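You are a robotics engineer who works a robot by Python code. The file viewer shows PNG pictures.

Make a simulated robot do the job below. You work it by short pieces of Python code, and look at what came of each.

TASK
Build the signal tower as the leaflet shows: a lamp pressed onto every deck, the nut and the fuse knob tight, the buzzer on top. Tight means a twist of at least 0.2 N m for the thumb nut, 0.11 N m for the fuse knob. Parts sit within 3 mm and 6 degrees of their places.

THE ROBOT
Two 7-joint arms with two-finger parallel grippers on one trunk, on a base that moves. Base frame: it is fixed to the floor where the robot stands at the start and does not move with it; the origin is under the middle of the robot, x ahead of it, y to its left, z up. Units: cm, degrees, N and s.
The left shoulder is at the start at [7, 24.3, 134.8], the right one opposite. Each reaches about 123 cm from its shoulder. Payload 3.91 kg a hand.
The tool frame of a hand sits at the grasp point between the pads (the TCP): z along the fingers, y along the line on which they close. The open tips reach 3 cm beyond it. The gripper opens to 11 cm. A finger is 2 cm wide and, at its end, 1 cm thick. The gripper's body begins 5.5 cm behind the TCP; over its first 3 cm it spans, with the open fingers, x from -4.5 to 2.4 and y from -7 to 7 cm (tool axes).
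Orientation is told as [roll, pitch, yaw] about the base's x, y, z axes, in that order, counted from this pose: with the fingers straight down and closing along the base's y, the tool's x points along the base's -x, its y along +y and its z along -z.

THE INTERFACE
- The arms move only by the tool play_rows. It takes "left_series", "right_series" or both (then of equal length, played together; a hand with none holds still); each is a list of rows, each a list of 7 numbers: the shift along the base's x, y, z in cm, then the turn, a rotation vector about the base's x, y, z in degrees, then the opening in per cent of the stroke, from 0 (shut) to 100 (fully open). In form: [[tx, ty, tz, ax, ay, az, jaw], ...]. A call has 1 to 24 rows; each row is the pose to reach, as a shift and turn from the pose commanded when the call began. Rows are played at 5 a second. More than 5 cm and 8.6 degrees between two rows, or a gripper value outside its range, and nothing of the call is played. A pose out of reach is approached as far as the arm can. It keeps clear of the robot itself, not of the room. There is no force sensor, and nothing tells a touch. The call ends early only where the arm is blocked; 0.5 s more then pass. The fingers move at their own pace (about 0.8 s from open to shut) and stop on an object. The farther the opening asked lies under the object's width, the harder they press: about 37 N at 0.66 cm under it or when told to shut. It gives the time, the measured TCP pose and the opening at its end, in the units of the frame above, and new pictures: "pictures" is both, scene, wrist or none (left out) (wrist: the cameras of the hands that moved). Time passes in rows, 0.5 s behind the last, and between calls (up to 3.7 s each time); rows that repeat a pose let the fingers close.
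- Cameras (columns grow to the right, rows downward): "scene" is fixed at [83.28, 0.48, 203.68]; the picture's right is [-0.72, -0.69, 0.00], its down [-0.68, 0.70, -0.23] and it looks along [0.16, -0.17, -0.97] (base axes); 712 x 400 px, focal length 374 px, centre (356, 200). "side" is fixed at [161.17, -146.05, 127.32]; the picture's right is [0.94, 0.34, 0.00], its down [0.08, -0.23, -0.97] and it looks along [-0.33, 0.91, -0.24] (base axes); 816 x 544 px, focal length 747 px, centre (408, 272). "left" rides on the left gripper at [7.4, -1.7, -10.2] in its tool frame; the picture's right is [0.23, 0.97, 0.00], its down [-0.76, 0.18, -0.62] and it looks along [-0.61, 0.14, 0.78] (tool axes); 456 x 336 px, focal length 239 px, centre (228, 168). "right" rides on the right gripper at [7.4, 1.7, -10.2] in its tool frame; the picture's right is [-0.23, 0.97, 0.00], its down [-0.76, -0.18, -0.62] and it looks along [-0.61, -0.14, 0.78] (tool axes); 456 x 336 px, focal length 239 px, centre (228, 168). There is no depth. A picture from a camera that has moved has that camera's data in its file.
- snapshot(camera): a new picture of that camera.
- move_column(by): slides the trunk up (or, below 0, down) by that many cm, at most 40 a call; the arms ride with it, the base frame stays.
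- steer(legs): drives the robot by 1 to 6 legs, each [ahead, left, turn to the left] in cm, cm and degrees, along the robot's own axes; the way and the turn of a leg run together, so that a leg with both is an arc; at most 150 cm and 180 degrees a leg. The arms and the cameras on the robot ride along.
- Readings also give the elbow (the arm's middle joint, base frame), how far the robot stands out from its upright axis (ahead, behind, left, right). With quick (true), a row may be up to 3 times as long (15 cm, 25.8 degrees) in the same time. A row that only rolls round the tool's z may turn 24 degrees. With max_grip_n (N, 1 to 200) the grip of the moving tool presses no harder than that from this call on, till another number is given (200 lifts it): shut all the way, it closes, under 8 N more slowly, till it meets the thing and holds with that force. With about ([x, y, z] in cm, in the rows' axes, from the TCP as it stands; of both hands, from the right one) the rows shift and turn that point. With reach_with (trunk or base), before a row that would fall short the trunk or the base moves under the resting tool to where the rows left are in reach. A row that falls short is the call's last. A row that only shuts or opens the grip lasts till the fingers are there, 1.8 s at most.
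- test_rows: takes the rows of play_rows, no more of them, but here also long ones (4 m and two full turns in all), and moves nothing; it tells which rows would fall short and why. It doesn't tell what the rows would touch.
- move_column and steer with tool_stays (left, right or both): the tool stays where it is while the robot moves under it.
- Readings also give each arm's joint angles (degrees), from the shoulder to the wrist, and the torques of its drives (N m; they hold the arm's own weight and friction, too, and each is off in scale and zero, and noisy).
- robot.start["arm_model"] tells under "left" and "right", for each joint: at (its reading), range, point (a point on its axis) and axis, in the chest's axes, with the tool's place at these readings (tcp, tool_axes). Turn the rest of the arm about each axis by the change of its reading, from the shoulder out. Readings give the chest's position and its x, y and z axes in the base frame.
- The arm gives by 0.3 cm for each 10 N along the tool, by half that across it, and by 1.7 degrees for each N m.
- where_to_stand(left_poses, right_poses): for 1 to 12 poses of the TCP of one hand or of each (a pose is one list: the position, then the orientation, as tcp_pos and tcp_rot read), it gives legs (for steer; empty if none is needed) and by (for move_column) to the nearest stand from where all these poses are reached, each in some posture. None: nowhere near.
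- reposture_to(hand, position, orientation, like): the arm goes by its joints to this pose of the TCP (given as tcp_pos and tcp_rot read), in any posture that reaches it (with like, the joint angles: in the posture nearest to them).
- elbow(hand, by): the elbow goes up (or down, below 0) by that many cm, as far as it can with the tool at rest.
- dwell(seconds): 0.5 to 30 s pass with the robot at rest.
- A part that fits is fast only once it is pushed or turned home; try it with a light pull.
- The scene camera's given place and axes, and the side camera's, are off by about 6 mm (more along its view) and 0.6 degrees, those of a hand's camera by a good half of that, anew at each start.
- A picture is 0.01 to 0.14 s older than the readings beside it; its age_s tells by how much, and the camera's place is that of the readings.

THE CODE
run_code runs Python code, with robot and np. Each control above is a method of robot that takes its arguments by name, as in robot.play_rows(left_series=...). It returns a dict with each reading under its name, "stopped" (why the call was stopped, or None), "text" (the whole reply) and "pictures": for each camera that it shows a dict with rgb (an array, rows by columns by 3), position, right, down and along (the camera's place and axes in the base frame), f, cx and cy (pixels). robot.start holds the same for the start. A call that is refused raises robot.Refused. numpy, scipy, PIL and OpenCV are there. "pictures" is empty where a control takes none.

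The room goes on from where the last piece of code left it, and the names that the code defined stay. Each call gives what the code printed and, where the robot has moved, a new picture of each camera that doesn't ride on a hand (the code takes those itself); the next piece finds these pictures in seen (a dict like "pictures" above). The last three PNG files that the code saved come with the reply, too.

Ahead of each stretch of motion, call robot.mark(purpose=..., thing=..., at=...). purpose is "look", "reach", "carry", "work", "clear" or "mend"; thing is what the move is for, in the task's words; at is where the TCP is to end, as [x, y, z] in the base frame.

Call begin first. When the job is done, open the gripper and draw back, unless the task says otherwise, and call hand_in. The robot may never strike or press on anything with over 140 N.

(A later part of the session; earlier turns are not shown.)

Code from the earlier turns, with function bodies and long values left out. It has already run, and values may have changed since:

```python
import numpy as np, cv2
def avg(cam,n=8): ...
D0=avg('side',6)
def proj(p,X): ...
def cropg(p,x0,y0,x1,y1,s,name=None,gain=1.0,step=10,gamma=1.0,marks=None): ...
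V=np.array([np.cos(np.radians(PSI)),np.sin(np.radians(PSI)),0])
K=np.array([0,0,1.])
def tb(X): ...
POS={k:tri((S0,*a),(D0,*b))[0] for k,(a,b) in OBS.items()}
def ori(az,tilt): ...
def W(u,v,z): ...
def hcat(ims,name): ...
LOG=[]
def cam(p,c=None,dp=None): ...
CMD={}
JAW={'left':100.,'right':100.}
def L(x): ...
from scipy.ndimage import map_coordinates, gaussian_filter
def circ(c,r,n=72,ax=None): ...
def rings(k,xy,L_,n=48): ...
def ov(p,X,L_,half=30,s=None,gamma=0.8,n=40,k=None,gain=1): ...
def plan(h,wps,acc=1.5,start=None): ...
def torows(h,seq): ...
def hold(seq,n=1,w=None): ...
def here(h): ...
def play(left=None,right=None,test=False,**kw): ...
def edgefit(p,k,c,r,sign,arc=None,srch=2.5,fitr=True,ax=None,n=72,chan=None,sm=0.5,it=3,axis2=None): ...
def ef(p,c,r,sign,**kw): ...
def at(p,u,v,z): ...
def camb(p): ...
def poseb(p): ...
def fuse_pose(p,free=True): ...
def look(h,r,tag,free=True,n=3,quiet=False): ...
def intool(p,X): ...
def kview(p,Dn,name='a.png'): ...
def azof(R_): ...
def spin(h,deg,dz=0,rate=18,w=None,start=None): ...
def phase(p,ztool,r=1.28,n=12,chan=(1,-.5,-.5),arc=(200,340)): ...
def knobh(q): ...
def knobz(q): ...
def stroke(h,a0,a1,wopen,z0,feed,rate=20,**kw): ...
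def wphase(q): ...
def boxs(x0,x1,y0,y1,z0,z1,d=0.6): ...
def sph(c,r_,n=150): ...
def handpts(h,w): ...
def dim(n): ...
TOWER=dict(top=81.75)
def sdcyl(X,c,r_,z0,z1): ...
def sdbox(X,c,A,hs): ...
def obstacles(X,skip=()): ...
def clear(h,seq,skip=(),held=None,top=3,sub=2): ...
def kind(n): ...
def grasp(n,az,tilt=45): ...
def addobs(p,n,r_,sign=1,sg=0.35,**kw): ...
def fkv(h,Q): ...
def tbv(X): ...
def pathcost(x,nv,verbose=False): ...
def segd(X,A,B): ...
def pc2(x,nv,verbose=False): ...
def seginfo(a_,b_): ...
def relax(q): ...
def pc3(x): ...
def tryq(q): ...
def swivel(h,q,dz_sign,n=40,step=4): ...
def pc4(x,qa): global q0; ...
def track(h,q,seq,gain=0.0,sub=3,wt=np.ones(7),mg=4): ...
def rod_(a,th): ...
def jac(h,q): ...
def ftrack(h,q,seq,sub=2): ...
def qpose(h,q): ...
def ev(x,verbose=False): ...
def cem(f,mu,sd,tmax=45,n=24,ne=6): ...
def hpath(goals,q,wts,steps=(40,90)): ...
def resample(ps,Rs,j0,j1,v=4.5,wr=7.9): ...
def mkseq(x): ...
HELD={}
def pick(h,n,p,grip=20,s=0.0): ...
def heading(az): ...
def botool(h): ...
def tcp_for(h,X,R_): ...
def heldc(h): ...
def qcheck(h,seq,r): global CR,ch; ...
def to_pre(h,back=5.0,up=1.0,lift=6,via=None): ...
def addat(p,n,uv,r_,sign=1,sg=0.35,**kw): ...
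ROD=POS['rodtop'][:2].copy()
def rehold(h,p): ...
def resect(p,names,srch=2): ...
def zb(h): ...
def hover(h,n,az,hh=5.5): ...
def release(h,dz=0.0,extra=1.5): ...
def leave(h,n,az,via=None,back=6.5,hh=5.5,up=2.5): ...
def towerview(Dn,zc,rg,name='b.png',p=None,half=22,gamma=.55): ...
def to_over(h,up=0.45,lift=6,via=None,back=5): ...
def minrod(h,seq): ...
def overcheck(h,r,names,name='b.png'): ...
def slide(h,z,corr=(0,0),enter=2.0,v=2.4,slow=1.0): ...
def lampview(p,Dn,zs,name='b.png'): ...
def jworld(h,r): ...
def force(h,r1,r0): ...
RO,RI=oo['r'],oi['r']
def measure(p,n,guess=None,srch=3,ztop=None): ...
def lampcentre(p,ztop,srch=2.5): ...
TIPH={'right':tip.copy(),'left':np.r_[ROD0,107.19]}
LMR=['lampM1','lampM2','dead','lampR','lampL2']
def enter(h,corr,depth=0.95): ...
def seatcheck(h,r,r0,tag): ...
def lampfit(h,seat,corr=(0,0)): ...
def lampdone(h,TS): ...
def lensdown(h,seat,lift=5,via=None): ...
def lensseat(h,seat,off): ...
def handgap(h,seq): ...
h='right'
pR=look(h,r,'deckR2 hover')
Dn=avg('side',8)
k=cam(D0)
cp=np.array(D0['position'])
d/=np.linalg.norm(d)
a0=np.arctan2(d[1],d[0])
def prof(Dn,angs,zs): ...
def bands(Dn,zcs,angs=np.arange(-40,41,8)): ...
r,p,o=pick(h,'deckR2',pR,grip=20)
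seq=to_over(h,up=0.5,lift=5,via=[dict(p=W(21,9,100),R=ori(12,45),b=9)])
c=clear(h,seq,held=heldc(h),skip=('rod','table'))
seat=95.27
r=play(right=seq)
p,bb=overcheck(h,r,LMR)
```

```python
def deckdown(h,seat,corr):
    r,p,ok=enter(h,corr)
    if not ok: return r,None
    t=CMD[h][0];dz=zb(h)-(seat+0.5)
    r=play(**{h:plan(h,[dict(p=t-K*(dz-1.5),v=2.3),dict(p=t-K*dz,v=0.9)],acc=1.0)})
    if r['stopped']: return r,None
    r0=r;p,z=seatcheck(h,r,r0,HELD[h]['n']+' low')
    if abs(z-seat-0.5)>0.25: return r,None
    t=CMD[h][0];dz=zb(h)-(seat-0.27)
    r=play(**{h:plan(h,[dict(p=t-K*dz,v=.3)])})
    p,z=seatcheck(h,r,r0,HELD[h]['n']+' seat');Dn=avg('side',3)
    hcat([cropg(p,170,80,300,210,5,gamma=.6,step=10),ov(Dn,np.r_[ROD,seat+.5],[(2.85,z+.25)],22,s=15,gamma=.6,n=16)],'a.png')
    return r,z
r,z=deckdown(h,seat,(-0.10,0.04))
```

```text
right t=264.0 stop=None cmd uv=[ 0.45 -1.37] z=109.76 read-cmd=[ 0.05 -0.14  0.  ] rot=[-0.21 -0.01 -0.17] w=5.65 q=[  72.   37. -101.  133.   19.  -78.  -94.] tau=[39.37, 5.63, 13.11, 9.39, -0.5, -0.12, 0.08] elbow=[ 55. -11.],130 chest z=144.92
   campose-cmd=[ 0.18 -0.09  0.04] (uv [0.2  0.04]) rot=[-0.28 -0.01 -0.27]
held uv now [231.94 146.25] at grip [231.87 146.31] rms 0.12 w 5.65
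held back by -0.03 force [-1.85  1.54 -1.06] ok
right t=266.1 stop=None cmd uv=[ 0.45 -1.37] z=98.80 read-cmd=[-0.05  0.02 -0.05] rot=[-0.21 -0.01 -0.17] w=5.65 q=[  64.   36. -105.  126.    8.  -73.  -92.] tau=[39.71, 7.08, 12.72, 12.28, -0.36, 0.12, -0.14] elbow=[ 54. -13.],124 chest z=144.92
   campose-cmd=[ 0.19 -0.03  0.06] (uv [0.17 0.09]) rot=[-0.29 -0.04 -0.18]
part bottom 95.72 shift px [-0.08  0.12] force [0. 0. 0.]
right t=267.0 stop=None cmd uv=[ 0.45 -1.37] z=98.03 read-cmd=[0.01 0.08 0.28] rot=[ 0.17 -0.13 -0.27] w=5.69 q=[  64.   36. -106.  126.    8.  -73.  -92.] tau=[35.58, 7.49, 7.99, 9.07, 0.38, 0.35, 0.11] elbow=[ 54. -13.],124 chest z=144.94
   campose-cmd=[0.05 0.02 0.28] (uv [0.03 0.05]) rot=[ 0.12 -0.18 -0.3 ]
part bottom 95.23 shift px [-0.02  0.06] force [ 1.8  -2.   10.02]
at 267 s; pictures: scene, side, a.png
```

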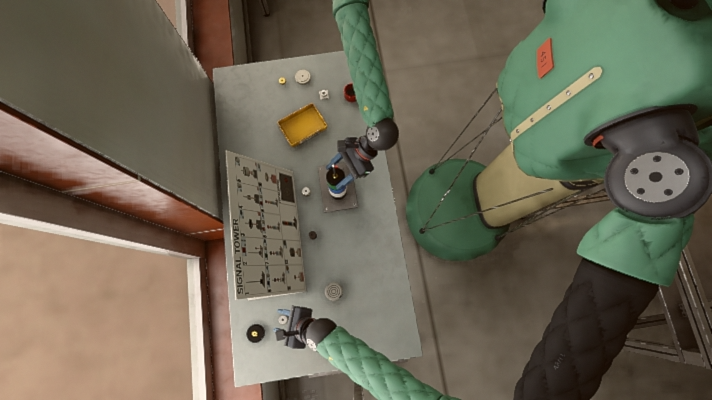

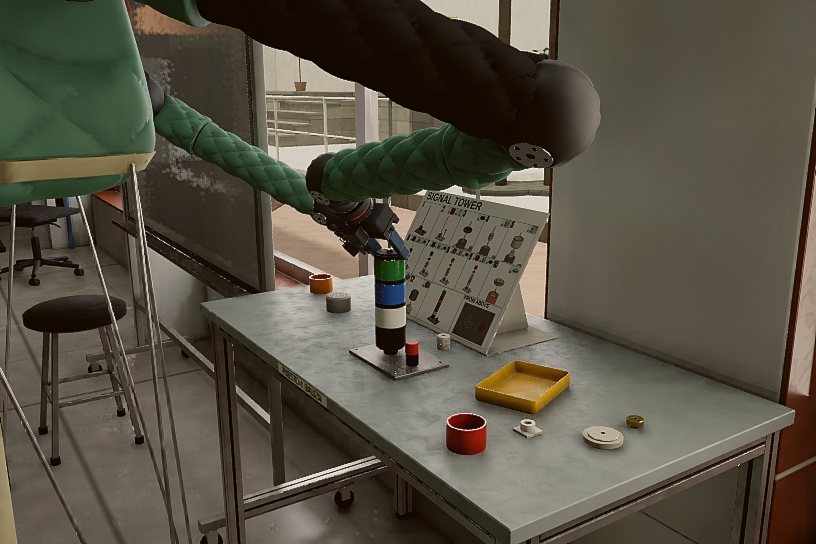

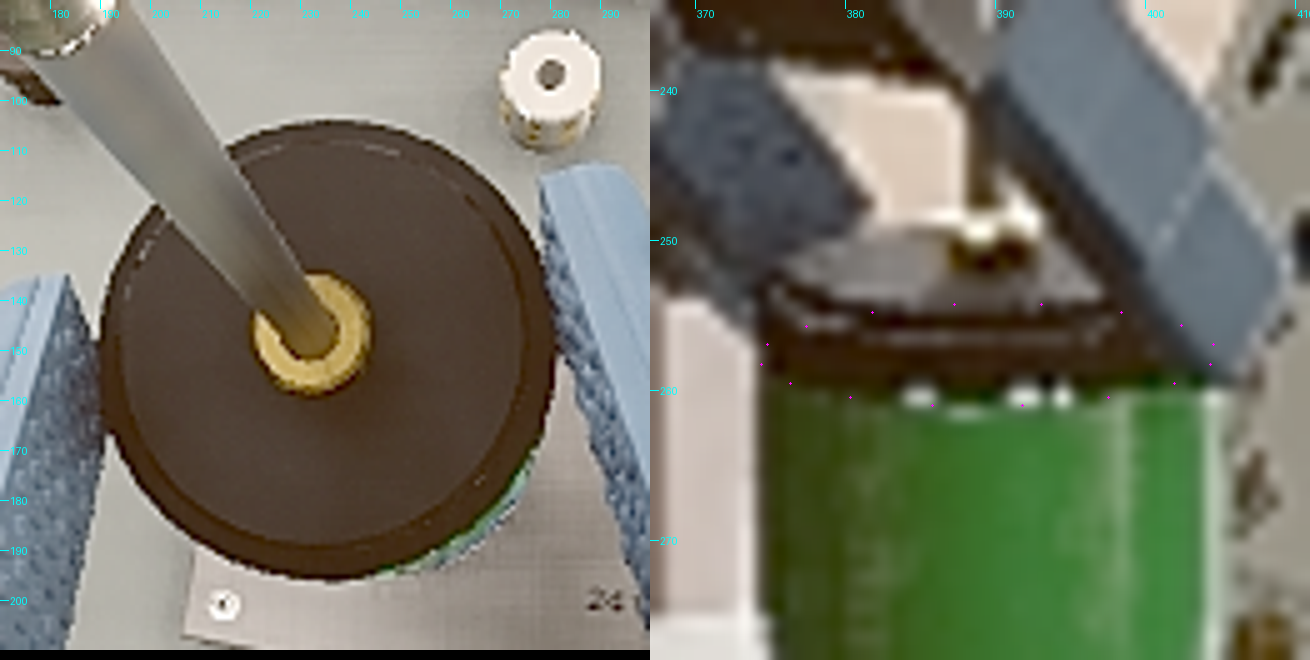

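```python
TOWER['top']=95.23+.95
for az in (40,45,50,55,60,65,70):
    g,R_=grasp('lampM2',az)
    seq,g=leave('right','lampM2',az,via=[dict(p=W(12,-2,96),R=ori(min(az,42),45),w=5.5,b=6),dict(p=W(9,8,91),R=ori(az,45),w=4.4,b=4)])
    s2=seq+[(g+K*z_,R_,4.1/.11) for z_ in (4,2,0)]
    print(az,qcheck('right',s2,r),'\n    ',clear('right',seq[2:3]*1),clear('right',s2,skip=('lampM2','table'),top=5),clear('right',[(g,R_,(2.5+1.6)/.11)],skip=('lampM2','table')))
```

```text
40 15 rows end q [  60.   33. -111.   95.    3.  -31. -103.] margin [100.  56.  33.  13. 154.  41.  66.] |J6|min 31 dq 13 elbow [ 51. -13. 121.] 
     [('tower', (2.72, 0)), ('rod', (3.94, 0)), ('knob', (16.93, 0))] [('tower', (-0.8, 0)), ('rod', (-0.27, 0)), ('knob', (0.96, 14)), ('leaflet', (1.51, 14)), ('prop', (1.72, 14))] [('tower', (0.13, 0)), ('knob', (0.96, 0)), ('leaflet', (1.51, 0))]
45 15 rows end q [  61.   33. -112.   94.    5.  -26. -107.] margin [ 98.  56.  31.  13. 152.  41.  62.] |J6|min 26 dq 13 elbow [ 51. -13. 122.] 
     [('tower', (2.77, 0)), ('rod', (4.01, 0)), ('knob', (16.9, 0))] [('tower', (-0.8, 0)), ('rod', (-0.27, 0)), ('knob', (1.11, 14)), ('leaflet', (1.42, 14)), ('prop', (1.59, 14))] [('tower', (0.72, 0)), ('knob', (1.11, 0)), ('leaflet', (1.42, 0))]
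50 15 rows end q [  63.   33. -114.   93.    7.  -21. -111.] margin [ 96.  56.  29.  13. 151.  41.  60.] |J6|min 21 dq 13 elbow [ 51. -12. 123.] 
     [('tower', (2.77, 0)), ('rod', (4.01, 0)), ('knob', (16.91, 0))] [('tower', (-0.8, 0)), ('rod', (-0.27, 0)), ('leaflet', (1.34, 14)), ('prop', (1.48, 14)), ('knob', (1.58, 14))] [('tower', (1.24, 0)), ('leaflet', (1.34, 0)), ('prop', (1.48, 0))]
55 15 rows end q [  65.   33. -116.   92.    9.  -16. -115.] margin [ 94.  56.  26.  13. 149.  41.  56.] |J6|min 16 dq 13 elbow [ 51. -12. 124.] 
     [('tower', (2.77, 0)), ('rod', (4.01, 0)), ('knob', (16.91, 0))] [('tower', (-0.8, 0)), ('rod', (-0.27, 0)), ('leaflet', (1.28, 14)), ('prop', (1.37, 14)), ('plate', (2.13, 14))] [('leaflet', (1.28, 0)), ('prop', (1.37, 0)), ('tower', (1.69, 0))]
60 15 rows end q [  67.   32. -119.   91.   12.  -12. -119.] margin [ 92.  55.  23.  13. 148.  41.  53.] |J6|min 12 dq 13 elbow [ 50. -11. 125.] 
     [('tower', (2.77, 0)), ('rod', (4.02, 0)), ('knob', (16.9, 0))] [('tower', (-0.79, 0)), ('rod', (-0.26, 0)), ('leaflet', (1.18, 14)), ('prop', (1.27, 14)), ('knob', (2.08, 14))] [('leaflet', (1.18, 0)), ('prop', (1.27, 0)), ('tower', (2.06, 0))]
65 16 rows end q [  70.   31. -122.   90.   14.   -7. -122.] margin [ 88.  54.  19.  13. 146.  41.  50.] |J6|min 7 dq 13 elbow [ 49.  -9. 127.] 
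     [('tower', (2.65, 0)), ('rod', (3.84, 0)), ('knob', (16.94, 0))] [('tower', (-0.81, 0)), ('rod', (-0.28, 0)), ('leaflet', (1.08, 15)), ('prop', (1.18, 15)), ('knob', (2.03, 15))] [('leaflet', (1.08, 0)), ('prop', (1.18, 0)), ('knob', (2.03, 0))]
70 16 rows end q [  72.   30. -126.   88.   16.   -2. -124.] margin [ 86.  53.  16.  13. 145.  41.  48.] |J6|min 2 dq 13 elbow [ 48.  -8. 128.] 
     [('tower', (2.8, 0)), ('rod', (4.06, 0)), ('knob', (16.89, 0))] [('tower', (-0.79, 0)), ('rod', (-0.26, 0)), ('leaflet', (0.98, 15)), ('prop', (1.11, 15)), ('plate', (2.04, 15))] [('leaflet', (0.98, 0)), ('prop', (1.11, 0)), ('plate', (2.04, 0))]
at 267 s; pictures: none, as the robot has not moved
```

```python
h='right';t,Rt=CMD[h];HELD.pop(h)
robot.mark(purpose='clear',thing='deck',at=L(t-heading(20)*6.5+K*2.5))
r=play(right=[(t+K*0.22,Rt,0.),(t+K*0.27,Rt,7.4/.11)])
az=53
seq,g=leave('right','lampM2',az,via=[dict(p=W(13,-3,97),R=ori(42,45),w=5.5,b=6),dict(p=W(8,9.5,92),R=ori(az,45),w=4.4,b=4)])
print(clear(h,seq,top=6),qcheck(h,seq,r))
for i in range(1,len(seq)): print(i,tb(seq[i][0]),round(seq[i][0][2],1),clear(h,[seq[i]]))
_s=(CMD['right'],JAW['right']);CMD['right']=seq[-1][:2];JAW['right']=seq[-1][2]
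R_=ori(-25,45);print(handgap('left',[(np.r_[W(-.58,-1.33,0)[:2],z_],R_,7.5/.11) for z_ in (98.5,100,103,106,111)]))
CMD['right'],JAW['right']=_s
```

```text
[('tower', (0.86, 0)), ('rod', (3.34, 0)), ('lampM2', (3.48, 12)), ('leaflet', (3.96, 12)), ('knob', (5.23, 12)), ('prop', (5.84, 12))] 13 rows end q [  69.   35. -117.   98.   13.  -21. -114.] margin [ 93.  58.  27.  12. 148.  41.  57.] |J6|min 21 dq 12 elbow [ 52. -11. 127.]
1 [ 1.46 -4.14] 99.4 [('tower', (1.87, 0)), ('rod', (3.65, 0)), ('knob', (15.66, 0))]
2 [ 2.8  -6.38] 100.3 [('tower', (3.59, 0)), ('rod', (4.93, 0)), ('knob', (16.6, 0))]
3 [ 5.1  -6.42] 99.9 [('tower', (3.47, 0)), ('rod', (5.07, 0)), ('knob', (16.22, 0))]
4 [ 8.53 -4.91] 98.6 [('tower', (3.28, 0)), ('rod', (5.59, 0)), ('knob', (14.97, 0))]
5 [10.85 -2.91] 97.3 [('tower', (4.09, 0)), ('rod', (6.57, 0)), ('knob', (13.7, 0))]
6 [11.42  0.52] 95.6 [('tower', (4.08, 0)), ('rod', (6.56, 0)), ('knob', (11.79, 0))]
7 [10.08  4.29] 94.1 [('tower', (3.94, 0)), ('rod', (6.42, 0)), ('knob', (10.36, 0))]
8 [8.48 7.93] 92.5 [('tower', (4.61, 0)), ('rod', (6.67, 0)), ('leaflet', (9.67, 0))]
9 [5.67 9.78] 90.0 [('tower', (2.79, 0)), ('rod', (5.27, 0)), ('leaflet', (6.86, 0))]
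10 [ 3.3  10.08] 87.7 [('tower', (1.53, 0)), ('rod', (4.01, 0)), ('leaflet', (5.41, 0))]
11 [ 3.02 10.11] 85.6 [('tower', (1.39, 0)), ('rod', (3.87, 0)), ('lampM2', (4.25, 0))]
12 [ 3.02 10.11] 84.8 [('tower', (1.39, 0)), ('lampM2', (3.48, 0)), ('rod', (3.87, 0))]
3.9
at 268 s; pictures: scene, side
```

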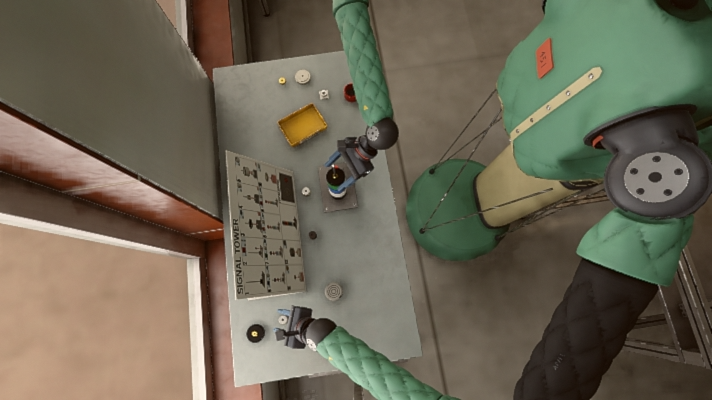

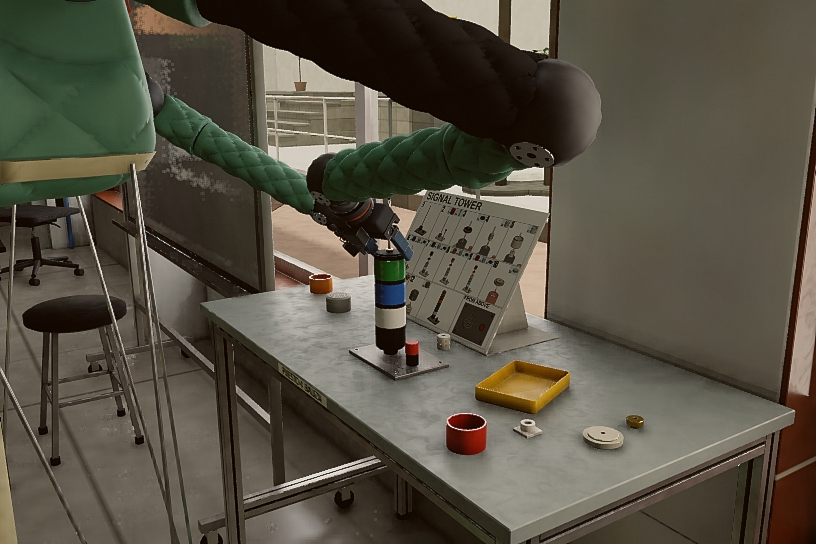

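```python
t,Rt=CMD[h];hp,R_,g=hover(h,'lampM2',az)
seq=plan(h,[dict(p=t-heading(20)*6.5+K*2.5,b=3,v=3),dict(p=W(13,-3,97),R=ori(42,45),w=5.5,b=6),dict(p=W(8.5,9.5,91.5),R=R_,w=4.4,b=4),dict(p=hp+K*1.5+V*0.2,b=1.5,v=2.5),dict(p=hp,v=1.5)])
c=clear(h,seq,top=4);print(c,qcheck(h,seq,r));assert c[0][1][0]>0.8
robot.mark(purpose='reach',thing='lamp',at=L(g))
r=play(right=seq)
assert not r['stopped']
pR=look('right',r,'lampM2 hover');pL=look('left',r,'lampL2 hover')
oR=measure(pR,'lampM2');oL=measure(pL,'lampL2')
print(tb(oR['c']),tb(POS['lampM2']),oR['rms'],tb(oL['c']),tb(POS['lampL2']),oL['rms'])
Dn=avg('side',3);Sn=avg('scene',3)
hcat([cropg(pR,0,0,456,336,1.5,gamma=.8,step=50),cropg(Dn,360,240,480,370,4,gamma=.6,step=20),cropg(Sn,280,140,360,220,6,gamma=.7,step=20)],'a.png')
```

```text
[('tower', (0.86, 0)), ('rod', (3.34, 0)), ('lampM2', (3.47, 13)), ('leaflet', (3.98, 13))] 14 rows end q [  69.   35. -117.   98.   12.  -21. -114.] margin [ 94.  58.  27.  12. 149.  41.  57.] |J6|min 21 dq 13 elbow [ 52. -11. 127.]
right t=271.2 stop=None cmd uv=[ 3.02 10.11] z=84.83 read-cmd=[ 0.17  0.14 -0.02] rot=[-0.19 -0.05  0.3 ] w=4.41 q=[  70.   35. -117.  100.   12.  -22. -114.] tau=[41.8, 6.66, 12.54, 8.46, 0.3, 0.11, -0.16] elbow=[ 53. -11.],127 chest z=144.85
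   campose-cmd=[ 0.15 -0.03  0.1 ] (uv [0.13 0.07]) rot=[-0.26 -0.09  0.22]
left t=271.2 stop=None cmd uv=[-39.77  21.67] z=84.85 read-cmd=[-0.01 -0.08 -0.05] rot=[-0.23 -0.04  0.09] w=4.46 q=[  51.   57.  -86.   89.   29.  -22. -130.] tau=[40.23, 16.95, 9.84, 3.06, -0.56, -0.14, -0.03] elbow=[-67. -28.],125 chest z=144.85
   campose-cmd=[-0.   -0.1  -0.09] (uv [ 0.06 -0.08]) rot=[-0.3   0.07  0.01]
[ 1.94 11.16] [ 2.   11.04] 0.1128629119170418 [-39.34  23.  ] [-39.35  22.99] 0.12180943159712593
at 271 s; pictures: scene, side, a.png
```

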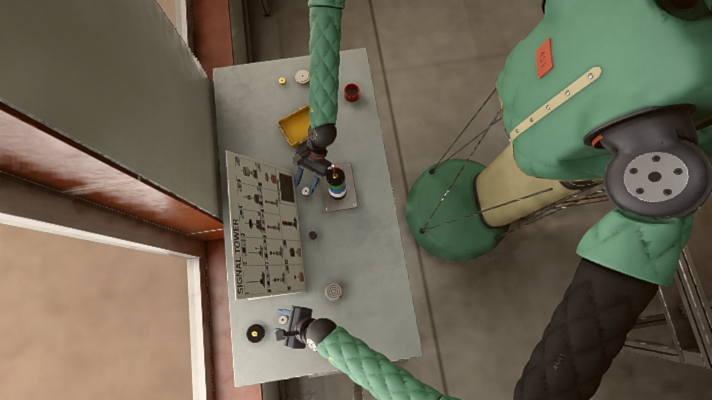

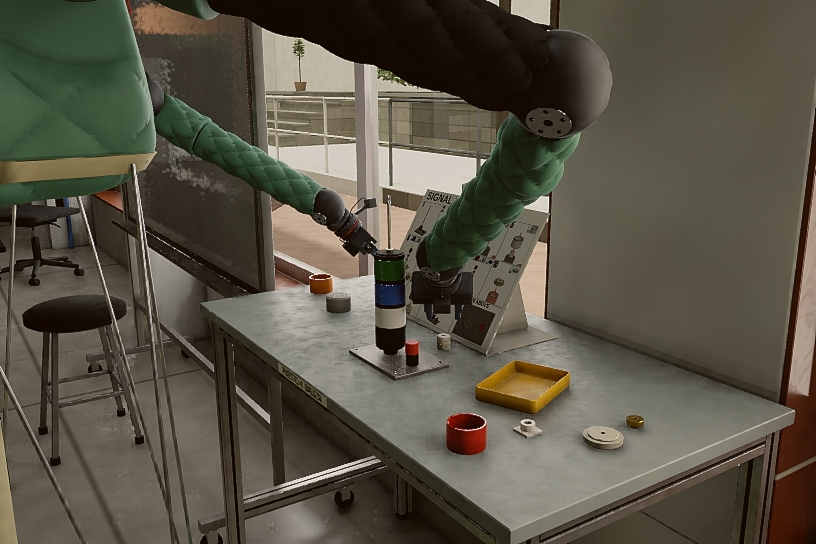

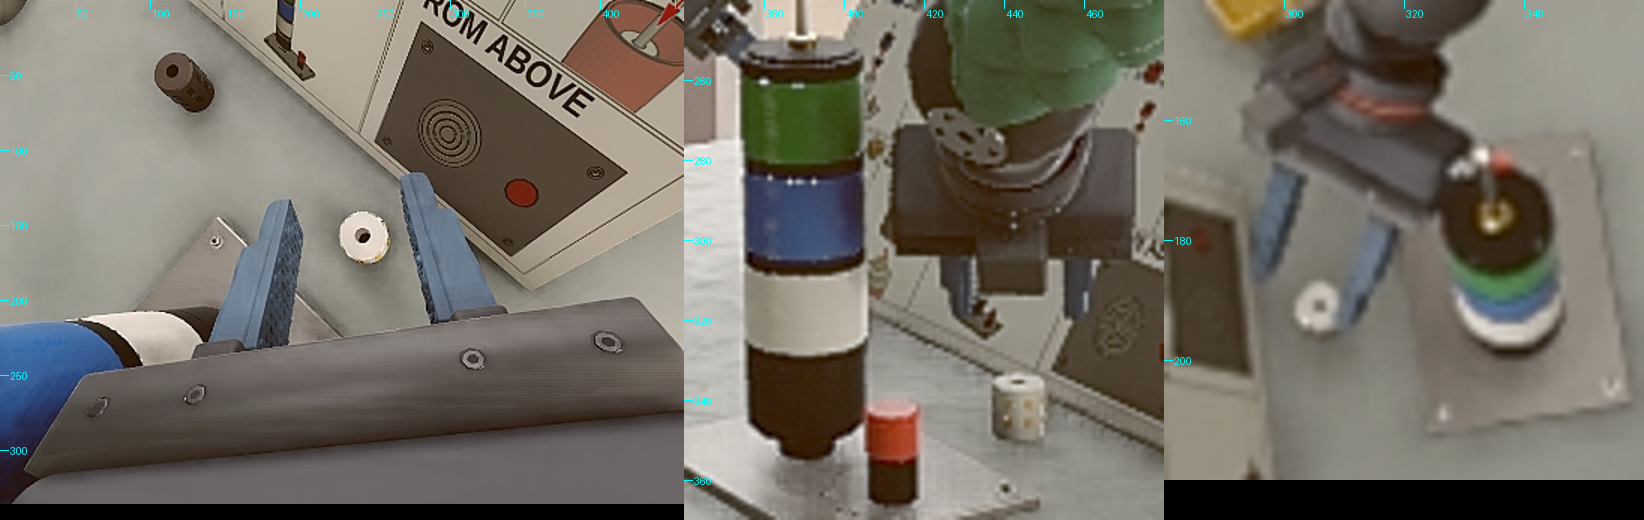

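```python
h='left'
robot.mark(purpose='reach',thing='lamp',at=L(grasp('lampL2',-18)[0]))
r,p,o=pick(h,'lampL2',pL,grip=30)
assert o['rms']<0.4 and 2.2<r['left_width']<2.7
seq=to_over(h,up=0.55,lift=5,via=[dict(p=W(-36,4,96),R=ori(-20,45),b=9)])
c=clear(h,seq,held=heldc(h),skip=('rod','table'));print(c,'rod',minrod(h,seq),qcheck(h,seq,r),handgap(h,seq))
assert c[0][1][0]>2.5
seat=96.47
robot.mark(purpose='carry',thing='lamp',at=L(tcp_for(h,np.r_[ROD,seat],ori(-25,45))))
r=play(left=seq)
p,bb=overcheck(h,r,['cap','nut','dead','lampM2'])
print(tb(TIPH[h])-tb(bb))
```

```text
seen lampL2 [-39.34  23.  ] map [-39.35  22.99] r 0.40 rms 0.12
[('leaflet', (3.62, 4)), ('deckL3', (4.21, 4)), ('orange', (4.27, 4))]
left t=274.2 stop=None cmd uv=[-39.79  21.7 ] z=79.35 read-cmd=[ 0.09 -0.02  0.07] rot=[ 0.06 -0.2  -0.07] w=2.51 q=[  47.   53.  -84.   83.   24.  -19. -128.] tau=[39.74, 19.12, 8.85, 3.97, -0.4, -0.19, -0.02] elbow=[-65. -28.],121 chest z=144.85
   campose-cmd=[ 0.07  0.09 -0.02] (uv [0.01 0.11]) rot=[-0.   -0.02 -0.12]
in tool [ 0.48 -0.    1.56] rel corner (fwd,left,up) [0.03 0.   2.06] uv [234.95 137.91] rms 0.11
[('leaflet', (3.71, 0)), ('orange', (4.54, 0)), ('deckL3', (4.55, 0))] rod 1.44 20 rows end q [  54.   39.  -80.  133.   20.  -78. -115.] margin [112.  62.  60.   5. 135.  35.  42.] |J6|min 19 dq 7 elbow [-56. -18. 119.] 9.6
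left t=279.4 stop=None cmd uv=[-0.57 -1.32] z=111.12 read-cmd=[-0.07  0.12 -0.06] rot=[-0.19 -0.1  -0.01] w=2.51 q=[  54.   40.  -80.  135.   19.  -78. -115.] tau=[38.52, 5.77, 8.3, 7.49, -0.94, -0.36, -0.08] elbow=[-56. -19.],119 chest z=144.6
   campose-cmd=[-0.19  0.01 -0.12] (uv [-0.16 -0.11]) rot=[-0.09 -0.12 -0.21]
held uv now [234.94 137.79] at grip [234.95 137.91] rms 0.21 w 2.51
resect 2 [ 0.02  0.07  0.02  0.01 -0.01  0.04] [-0.1 -0.4  0.   0.2]
bottom by pose [-0.03 -0.04] by landmarks [-0.06  0.03] 107.68 side px [388.65 189.39] rod [388.96 195.48]
[ 0.06 -0.03]
at 279 s; pictures: scene, side, b.png
```

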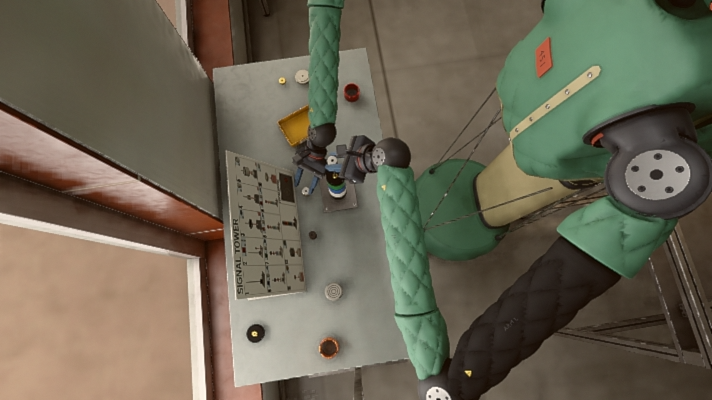

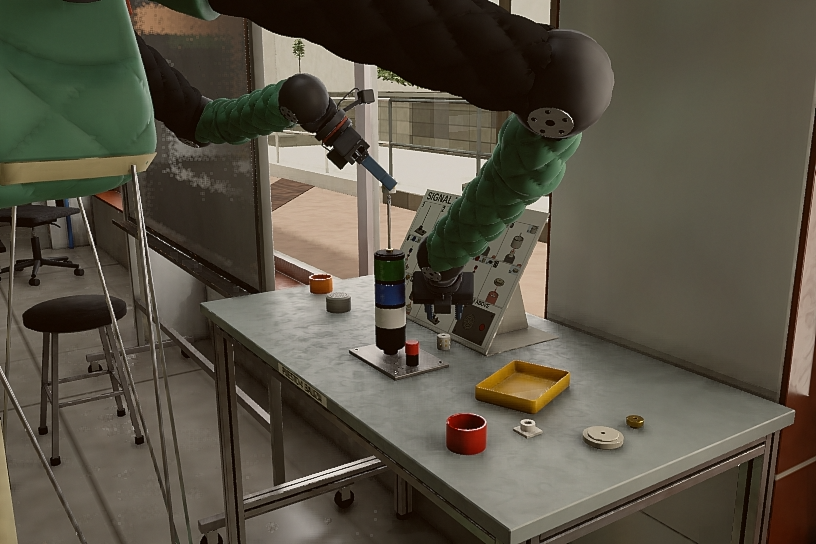

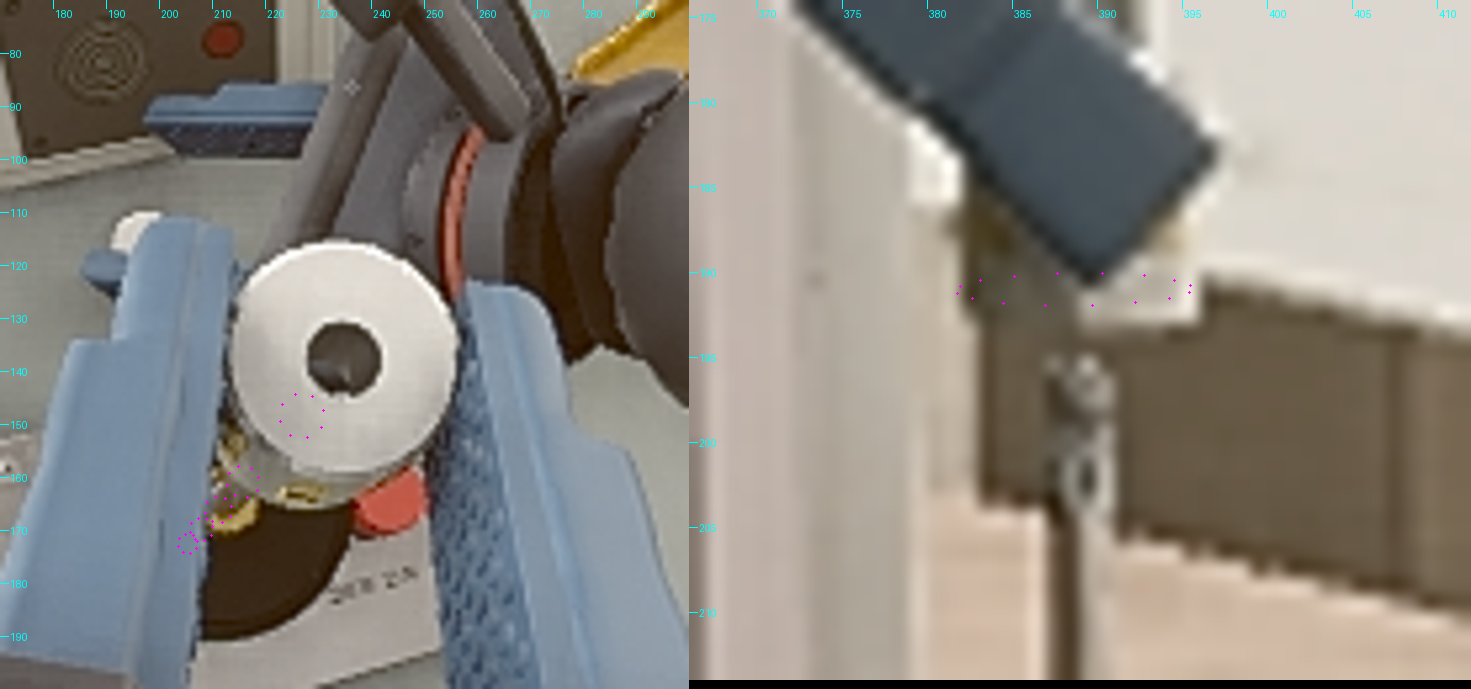

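```python
r,p,TS=lampfit(h,seat,(0.04,-0.01))
```

```text
left t=282.7 stop=None cmd uv=[-0.49 -1.24] z=99.02 read-cmd=[-0.17 -0.04  0.9 ] rot=[ 0.22 -0.56 -0.07] w=2.52 q=[  46.   40.  -84.  127.    8.  -70. -113.] tau=[23.54, 9.84, -4.41, 0.77, 2.09, -1.19, 0.13] elbow=[-56. -22.],115 chest z=144.69
   campose-cmd=[-0.32 -0.16  0.97] (uv [-0.15 -0.32]) rot=[ 0.21 -0.49 -0.19]
left t=283.8 stop=None cmd uv=[-0.53 -1.33] z=100.54 read-cmd=[0.02 0.08 0.08] rot=[-0.13 -0.07  0.16] w=2.51 q=[  47.   40.  -84.  128.   10.  -71. -113.] tau=[36.43, 6.29, 8.37, 10.53, -0.93, -0.39, -0.12] elbow=[-56. -21.],115 chest z=144.74
   campose-cmd=[-0.16  0.04 -0.03] (uv [-0.15 -0.07]) rot=[-0.19  0.03 -0.03]
lamp bottom pressed 96.54 pulled 97.14 press force [-2.54 -1.26 26.91]
at 284 s; pictures: scene, side, b.png
```

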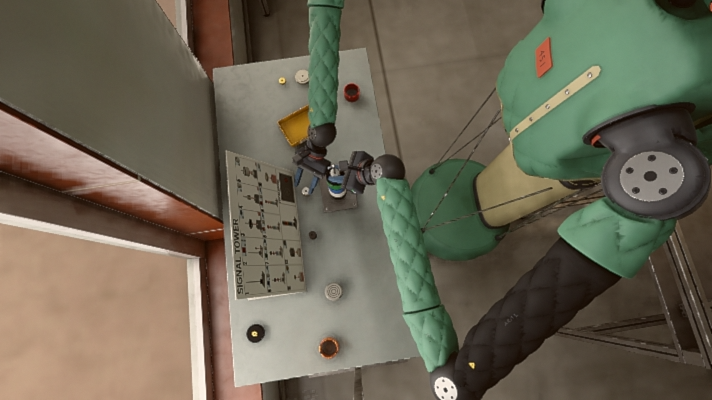

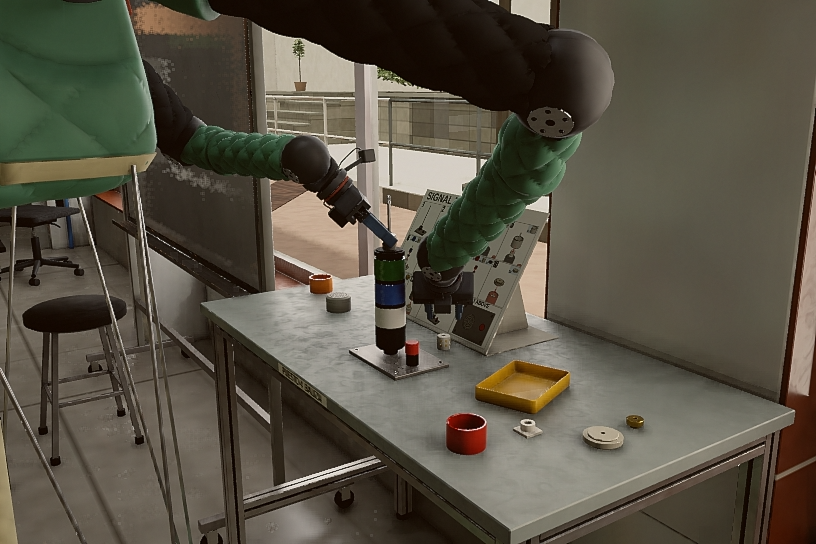

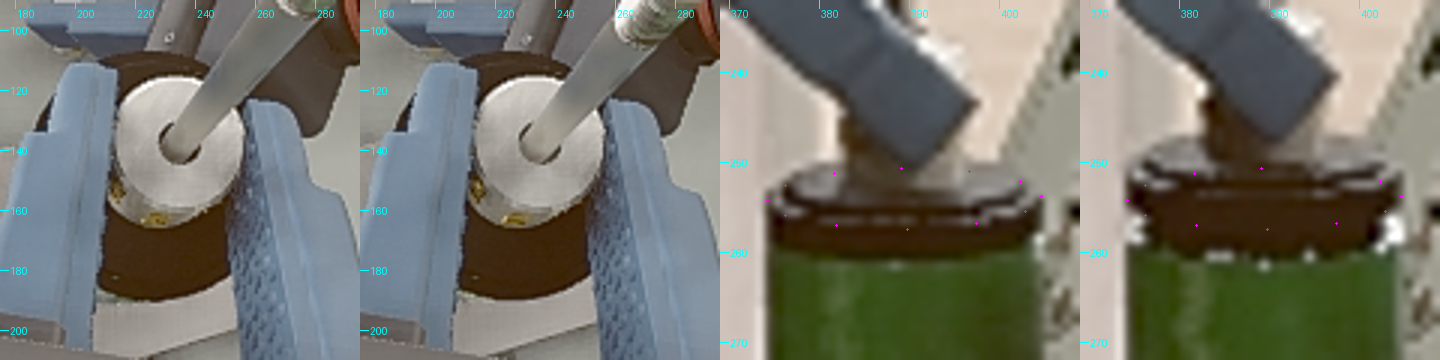

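```python
r=lampdone(h,TS-K*0.05)
TOWER['top']=95.25+0.95
for az in (0,-10,-20):
    seq,g=leave(h,'orange',az,back=5.5)
    print(az,clear(h,seq),qcheck(h,seq,r),clear(h,[(g,ori(az,45),7.4/.11)],skip=('orange','table')))
seq,g=leave(h,'orange',-12,back=5.5,via=[dict(p=W(-14,-6,99.5),w=5.0,b=6)])
c=clear(h,seq);print(c,qcheck(h,seq,r));assert c[0][1][0]>0.3
robot.mark(purpose='reach',thing='orange lens',at=L(g))
r=play(left=seq)
pL=look(h,r,'orange hover');o=measure(pL,'orange');print(tb(o['c']),tb(POS['orange']),o['rms'],o['n'])
Dn=avg('side',3)
hcat([ov(pL,o['c'],[(RO,o['c'][2])],80,n=36,s=4,gamma=.7),cropg(Dn,360,225,420,345,5.33,gamma=.6,step=20)],'a.png')
```

```text
0 [('tower', (0.87, 0)), ('rod', (1.69, 0)), ('orange', (2.68, 15))] 16 rows end q [ 38.  69. -80. 102.   5. -33. -98.] margin [104.  63.  62.  11. 155.  43.  59.] |J6|min 33 dq 4 elbow [-73. -39. 127.] [('buzzer', (8.65, 0)), ('leaflet', (13.87, 0)), ('prop', (14.31, 0))]
-10 [('tower', (0.87, 0)), ('rod', (1.69, 0)), ('orange', (2.68, 15))] 16 rows end q [  40.   70.  -82.  100.    9.  -23. -108.] margin [106.  63.  62.  11. 152.  43.  59.] |J6|min 23 dq 5 elbow [-74. -39. 128.] [('buzzer', (9.01, 0)), ('leaflet', (13.96, 0)), ('prop', (14.42, 0))]
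-20 [('tower', (0.87, 0)), ('rod', (1.69, 0)), ('orange', (2.68, 15))] 16 rows end q [  45.   71.  -88.   98.   18.  -14. -122.] margin [111.  63.  58.  11. 143.  43.  48.] |J6|min 14 dq 5 elbow [-74. -39. 130.] [('buzzer', (9.21, 0)), ('leaflet', (14.24, 0)), ('prop', (14.71, 0))]
[('tower', (0.86, 0)), ('rod', (1.69, 0)), ('orange', (2.68, 16))] 17 rows end q [  41.   70.  -83.   99.   10.  -21. -110.] margin [107.  63.  62.  10. 151.  43.  59.] |J6|min 21 dq 5 elbow [-74. -39. 128.]
left t=289.7 stop=None cmd uv=[-49.94   8.04] z=85.05 read-cmd=[-0.08 -0.1  -0.03] rot=[-0.29  0.01 -0.11] w=7.73 q=[  40.   71.  -82.  101.   10.  -21. -110.] tau=[30.48, 26.95, 8.42, 3.95, -0.5, -0.58, 0.07] elbow=[-74. -40.],129 chest z=144.73
   campose-cmd=[-0.24  0.13  0.03] (uv [-0.27 -0.04]) rot=[-0.33  0.09 -0.14]
[-49.75   9.43] [-49.67   9.41] 0.1748782816056619 68
at 290 s; pictures: scene, side, a.png
```

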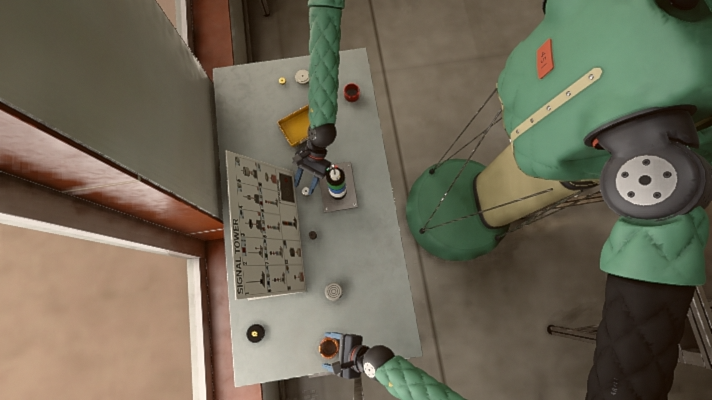

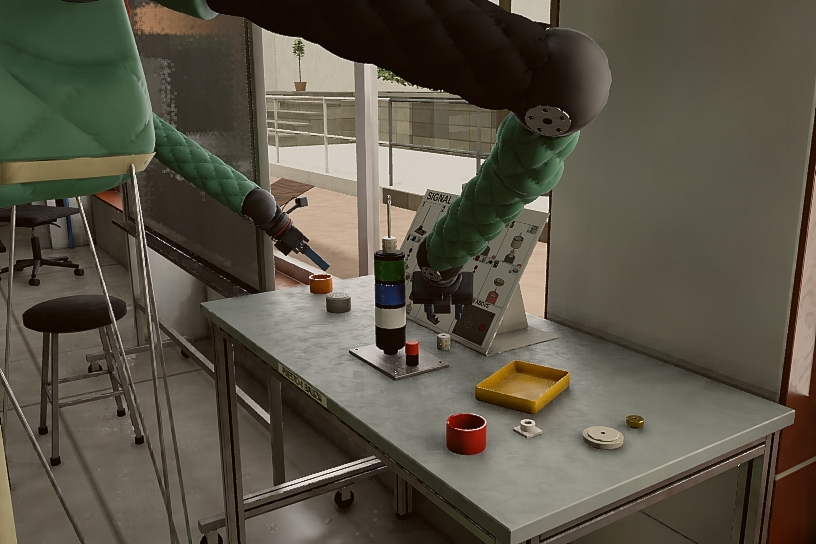

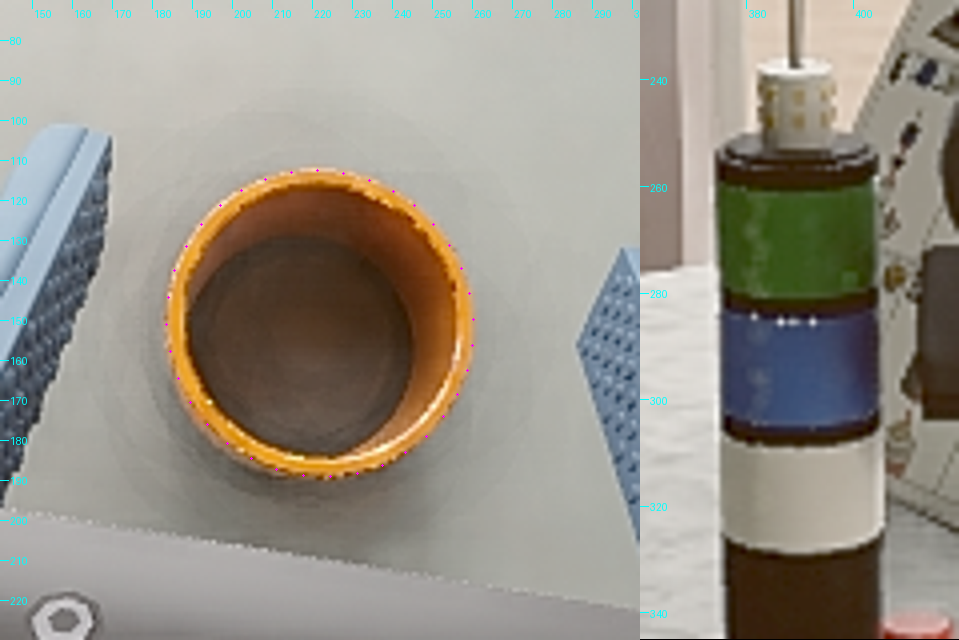

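```python
r,p,o=pick(h,'orange',pL,grip=20)
assert o['rms']<0.4 and 5.3<r['left_width']<6
seatL=96.22
r,p,off=lensdown(h,seatL)
print(off)
```

```text
seen orange [-49.75   9.43] map [-49.67   9.41] r 2.90 rms 0.17
[('buzzer', (9.06, 4)), ('leaflet', (13.97, 4)), ('prop', (14.43, 4))]
left t=292.2 stop=None cmd uv=[-49.97   8.1 ] z=79.55 read-cmd=[ 0.02 -0.03 -0.  ] rot=[-0.11 -0.09 -0.04] w=5.69 q=[  34.   67.  -78.   95.    3.  -19. -106.] tau=[29.88, 29.19, 8.97, 4.4, -0.5, -0.54, -0.04] elbow=[-72. -40.],125 chest z=144.73
   campose-cmd=[-0.03 -0.    0.05] (uv [-0.02 -0.02]) rot=[-0.12  0.04 -0.24]
in tool [ 1.11 -0.02  0.89] rel corner (fwd,left,up) [0.01 0.02 2.98] uv [237.95 134.47] rms 0.13
[('table', (3.97, 0)), ('buzzer', (8.44, 2)), ('tower', (9.85, 10))] rod 1.87 20 rows end q [  56.   39.  -81.  133.   21.  -78. -114.] margin [102.  62.  64.   5. 143.  35.  58.] |J6|min 19 dq 5 elbow [-56. -17. 120.]
left t=297.2 stop=None cmd uv=[-0.55 -1.32] z=111.77 read-cmd=[ 0.12 -0.01 -0.09] rot=[-0.14  0.27  0.1 ] w=5.69 q=[  56.   40.  -81.  135.   20.  -79. -113.] tau=[39.41, 6.21, 8.92, 8.68, -1.05, -0.41, 0.0] elbow=[-56. -17.],121 chest z=144.8
   campose-cmd=[-0.07 -0.11 -0.04] (uv [ 0.01 -0.13]) rot=[-0.09  0.19  0.11]
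held uv now [238.09 134.22] at grip [237.95 134.47] rms 0.14 w 5.69
left t=299.3 stop=None cmd uv=[-0.55 -1.32] z=100.41 read-cmd=[-0.03  0.03 -0.07] rot=[-0.19  0.35  0.1 ] w=5.69 q=[  48.   40.  -86.  128.   10.  -71. -112.] tau=[36.39, 5.8, 8.13, 9.71, -0.97, -0.39, 0.13] elbow=[-56. -21.],116 chest z=144.8
   campose-cmd=[-0.26 -0.02 -0.07] (uv [-0.19 -0.17]) rot=[-0.08  0.26 -0.01]
held uv now [238.16 134.33] at grip [237.95 134.47] rms 0.09 w 5.69
lens bottom [-0.03 -0.08] 96.76 lamp centre [-0.03  0.04] r 1.23 rms 0.63
[-0.    0.11]
at 299 s; pictures: scene, side, a.png
```

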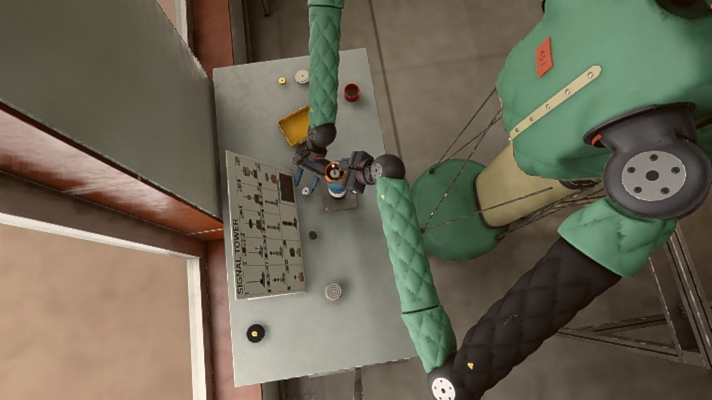

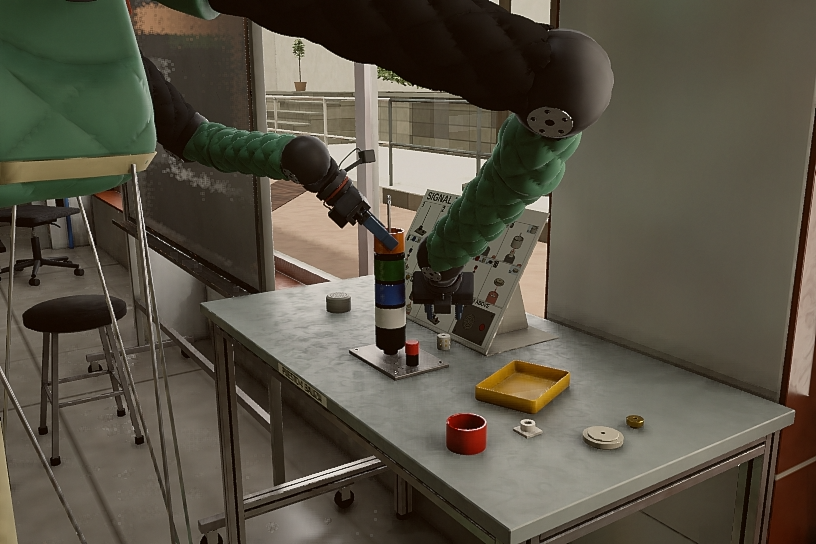

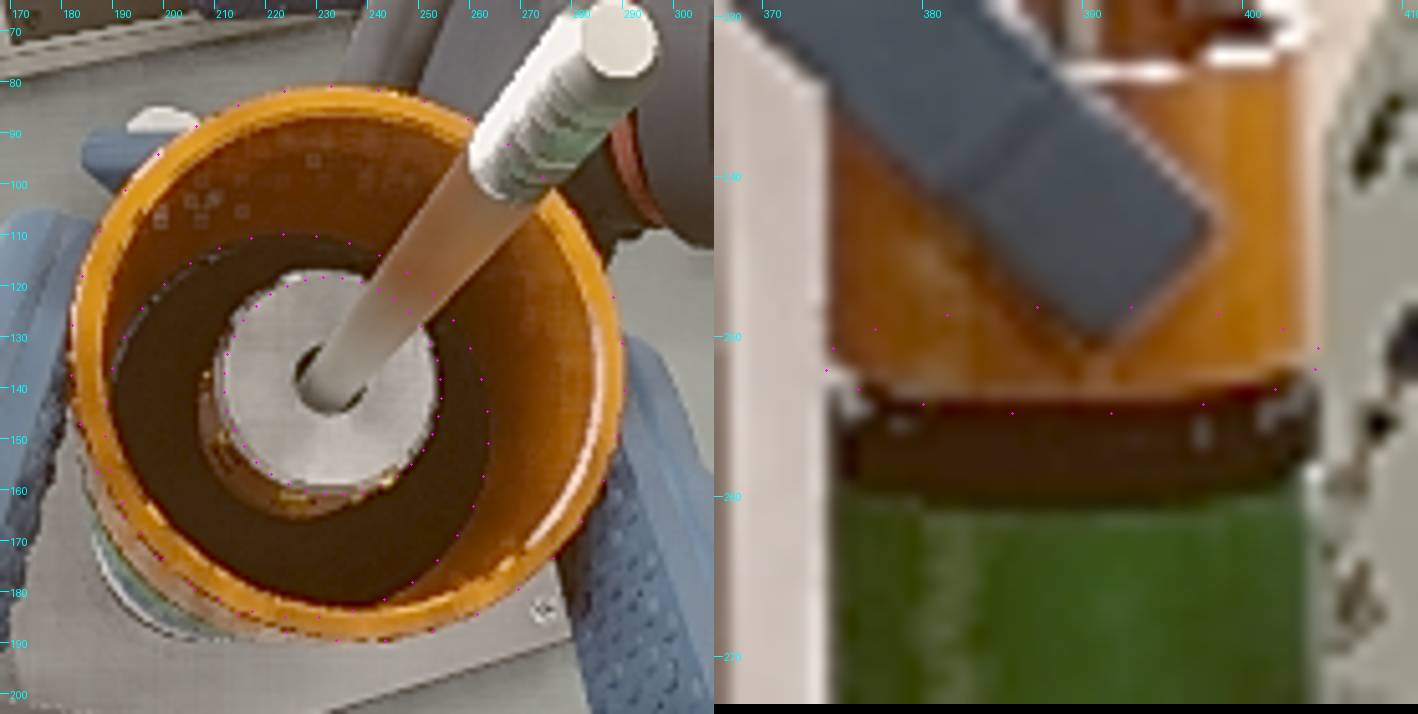

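```python
r,ok=lensseat(h,seatL,np.array([-0.01,0.08]))
if ok:
    for az in (10,0,-10):
        seq,g=leave(h,'deckL3',az,via=[dict(p=W(-38,2,98),R=ori((az-25)/2,45),b=9)])
        print(az,clear(h,seq),qcheck(h,seq,r),handgap(h,seq),clear(h,[(g,ori(az,45),7.3/.11)],skip=('deckL3','table')))
```

```text
left t=300.3 stop=None cmd uv=[-0.56 -1.24] z=99.51 read-cmd=[-0.09 -0.01  0.45] rot=[ 0.03 -0.21  0.13] w=5.69 q=[  48.   40.  -86.  127.    9.  -70. -112.] tau=[32.15, 8.08, 2.48, 6.15, 0.34, -0.98, 0.02] elbow=[-56. -21.],116 chest z=144.83
   campose-cmd=[-0.23  0.01  0.43] (uv [-0.19 -0.13]) rot=[ 0.13 -0.23  0.04]
part bottom 96.34 shift px [ 0.18 -0.24] force [0.94 0.54 9.79]
seated
10 [('tower', (0.93, 0)), ('leaflet', (3.15, 19)), ('rod', (3.41, 0))] 20 rows end q [  51.   46.  -80.   75.   20.  -39. -107.] margin [111.  63.  60.  10. 143.  43.  60.] |J6|min 39 dq 7 elbow [-60. -22. 120.] 4.7 [('leaflet', (3.8, 0)), ('prop', (5.85, 0)), ('wall', (6.87, 0))]
0 [('tower', (0.93, 0)), ('rod', (3.41, 0)), ('deckL3', (3.92, 19))] 20 rows end q [  53.   48.  -84.   75.   26.  -30. -117.] margin [112.  63.  60.  10. 137.  43.  55.] |J6|min 30 dq 7 elbow [-62. -22. 121.] 4.7 [('leaflet', (5.03, 0)), ('prop', (6.09, 0)), ('wall', (7.65, 0))]
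-10 [('tower', (0.93, 0)), ('rod', (3.41, 0)), ('deckL3', (3.92, 19))] 20 rows end q [  57.   49.  -90.   73.   36.  -21. -130.] margin [111.  63.  56.  10. 127.  43.  42.] |J6|min 21 dq 7 elbow [-62. -21. 124.] 4.7 [('prop', (6.28, 0)), ('leaflet', (6.42, 0)), ('wall', (6.87, 0))]
at 301 s; pictures: scene, side
```

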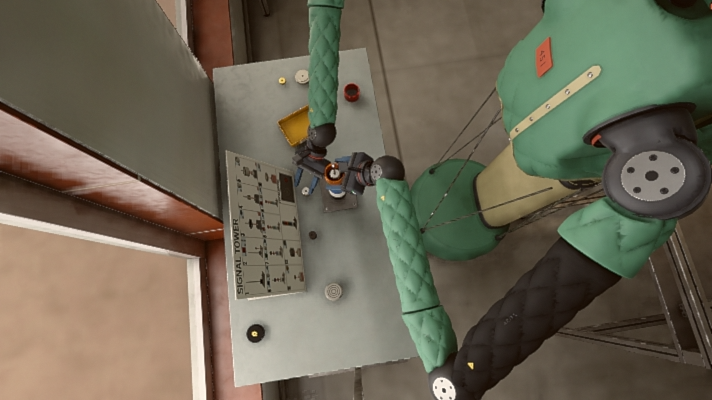

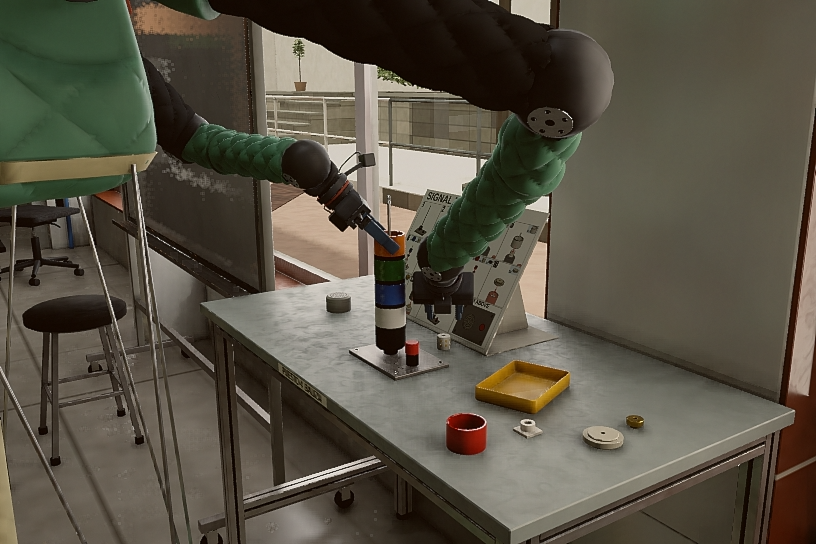

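```python
Dn=avg('side',8)
bands(Dn,(86.6,91.2,95.8))
bands(Dn,(86.6,91.2,95.8),angs=np.arange(-70,-30,5))
bands(Dn,(86.6,91.2,95.8),angs=np.arange(35,75,5))
p=look(h,LOG[-1],'orange free',quiet=True)
hcat([cropg(Dn,368,225,412,295,11,gamma=.6,step=10),cropg(p,170,60,310,200,5.5,gamma=.6,step=10)],'a.png')
```

```text
band 86.28..87.06  thick 0.78  levels 121 15 61
band 90.86..91.70  thick 0.84  levels 51 14 38
band 95.46..96.24  thick 0.78  levels 36 13 73
band 86.28..87.06  thick 0.78  levels 81 12 32
band 90.84..91.60  thick 0.76  levels 35 16 29
band 95.46..96.28  thick 0.82  levels 26 13 75
band 86.28..87.02  thick 0.74  levels 128 13 43
band 90.96..91.68  thick 0.72  levels 24 12 33
band 95.56..96.24  thick 0.68  levels 40 13 128
at 301 s; pictures: a.png
```

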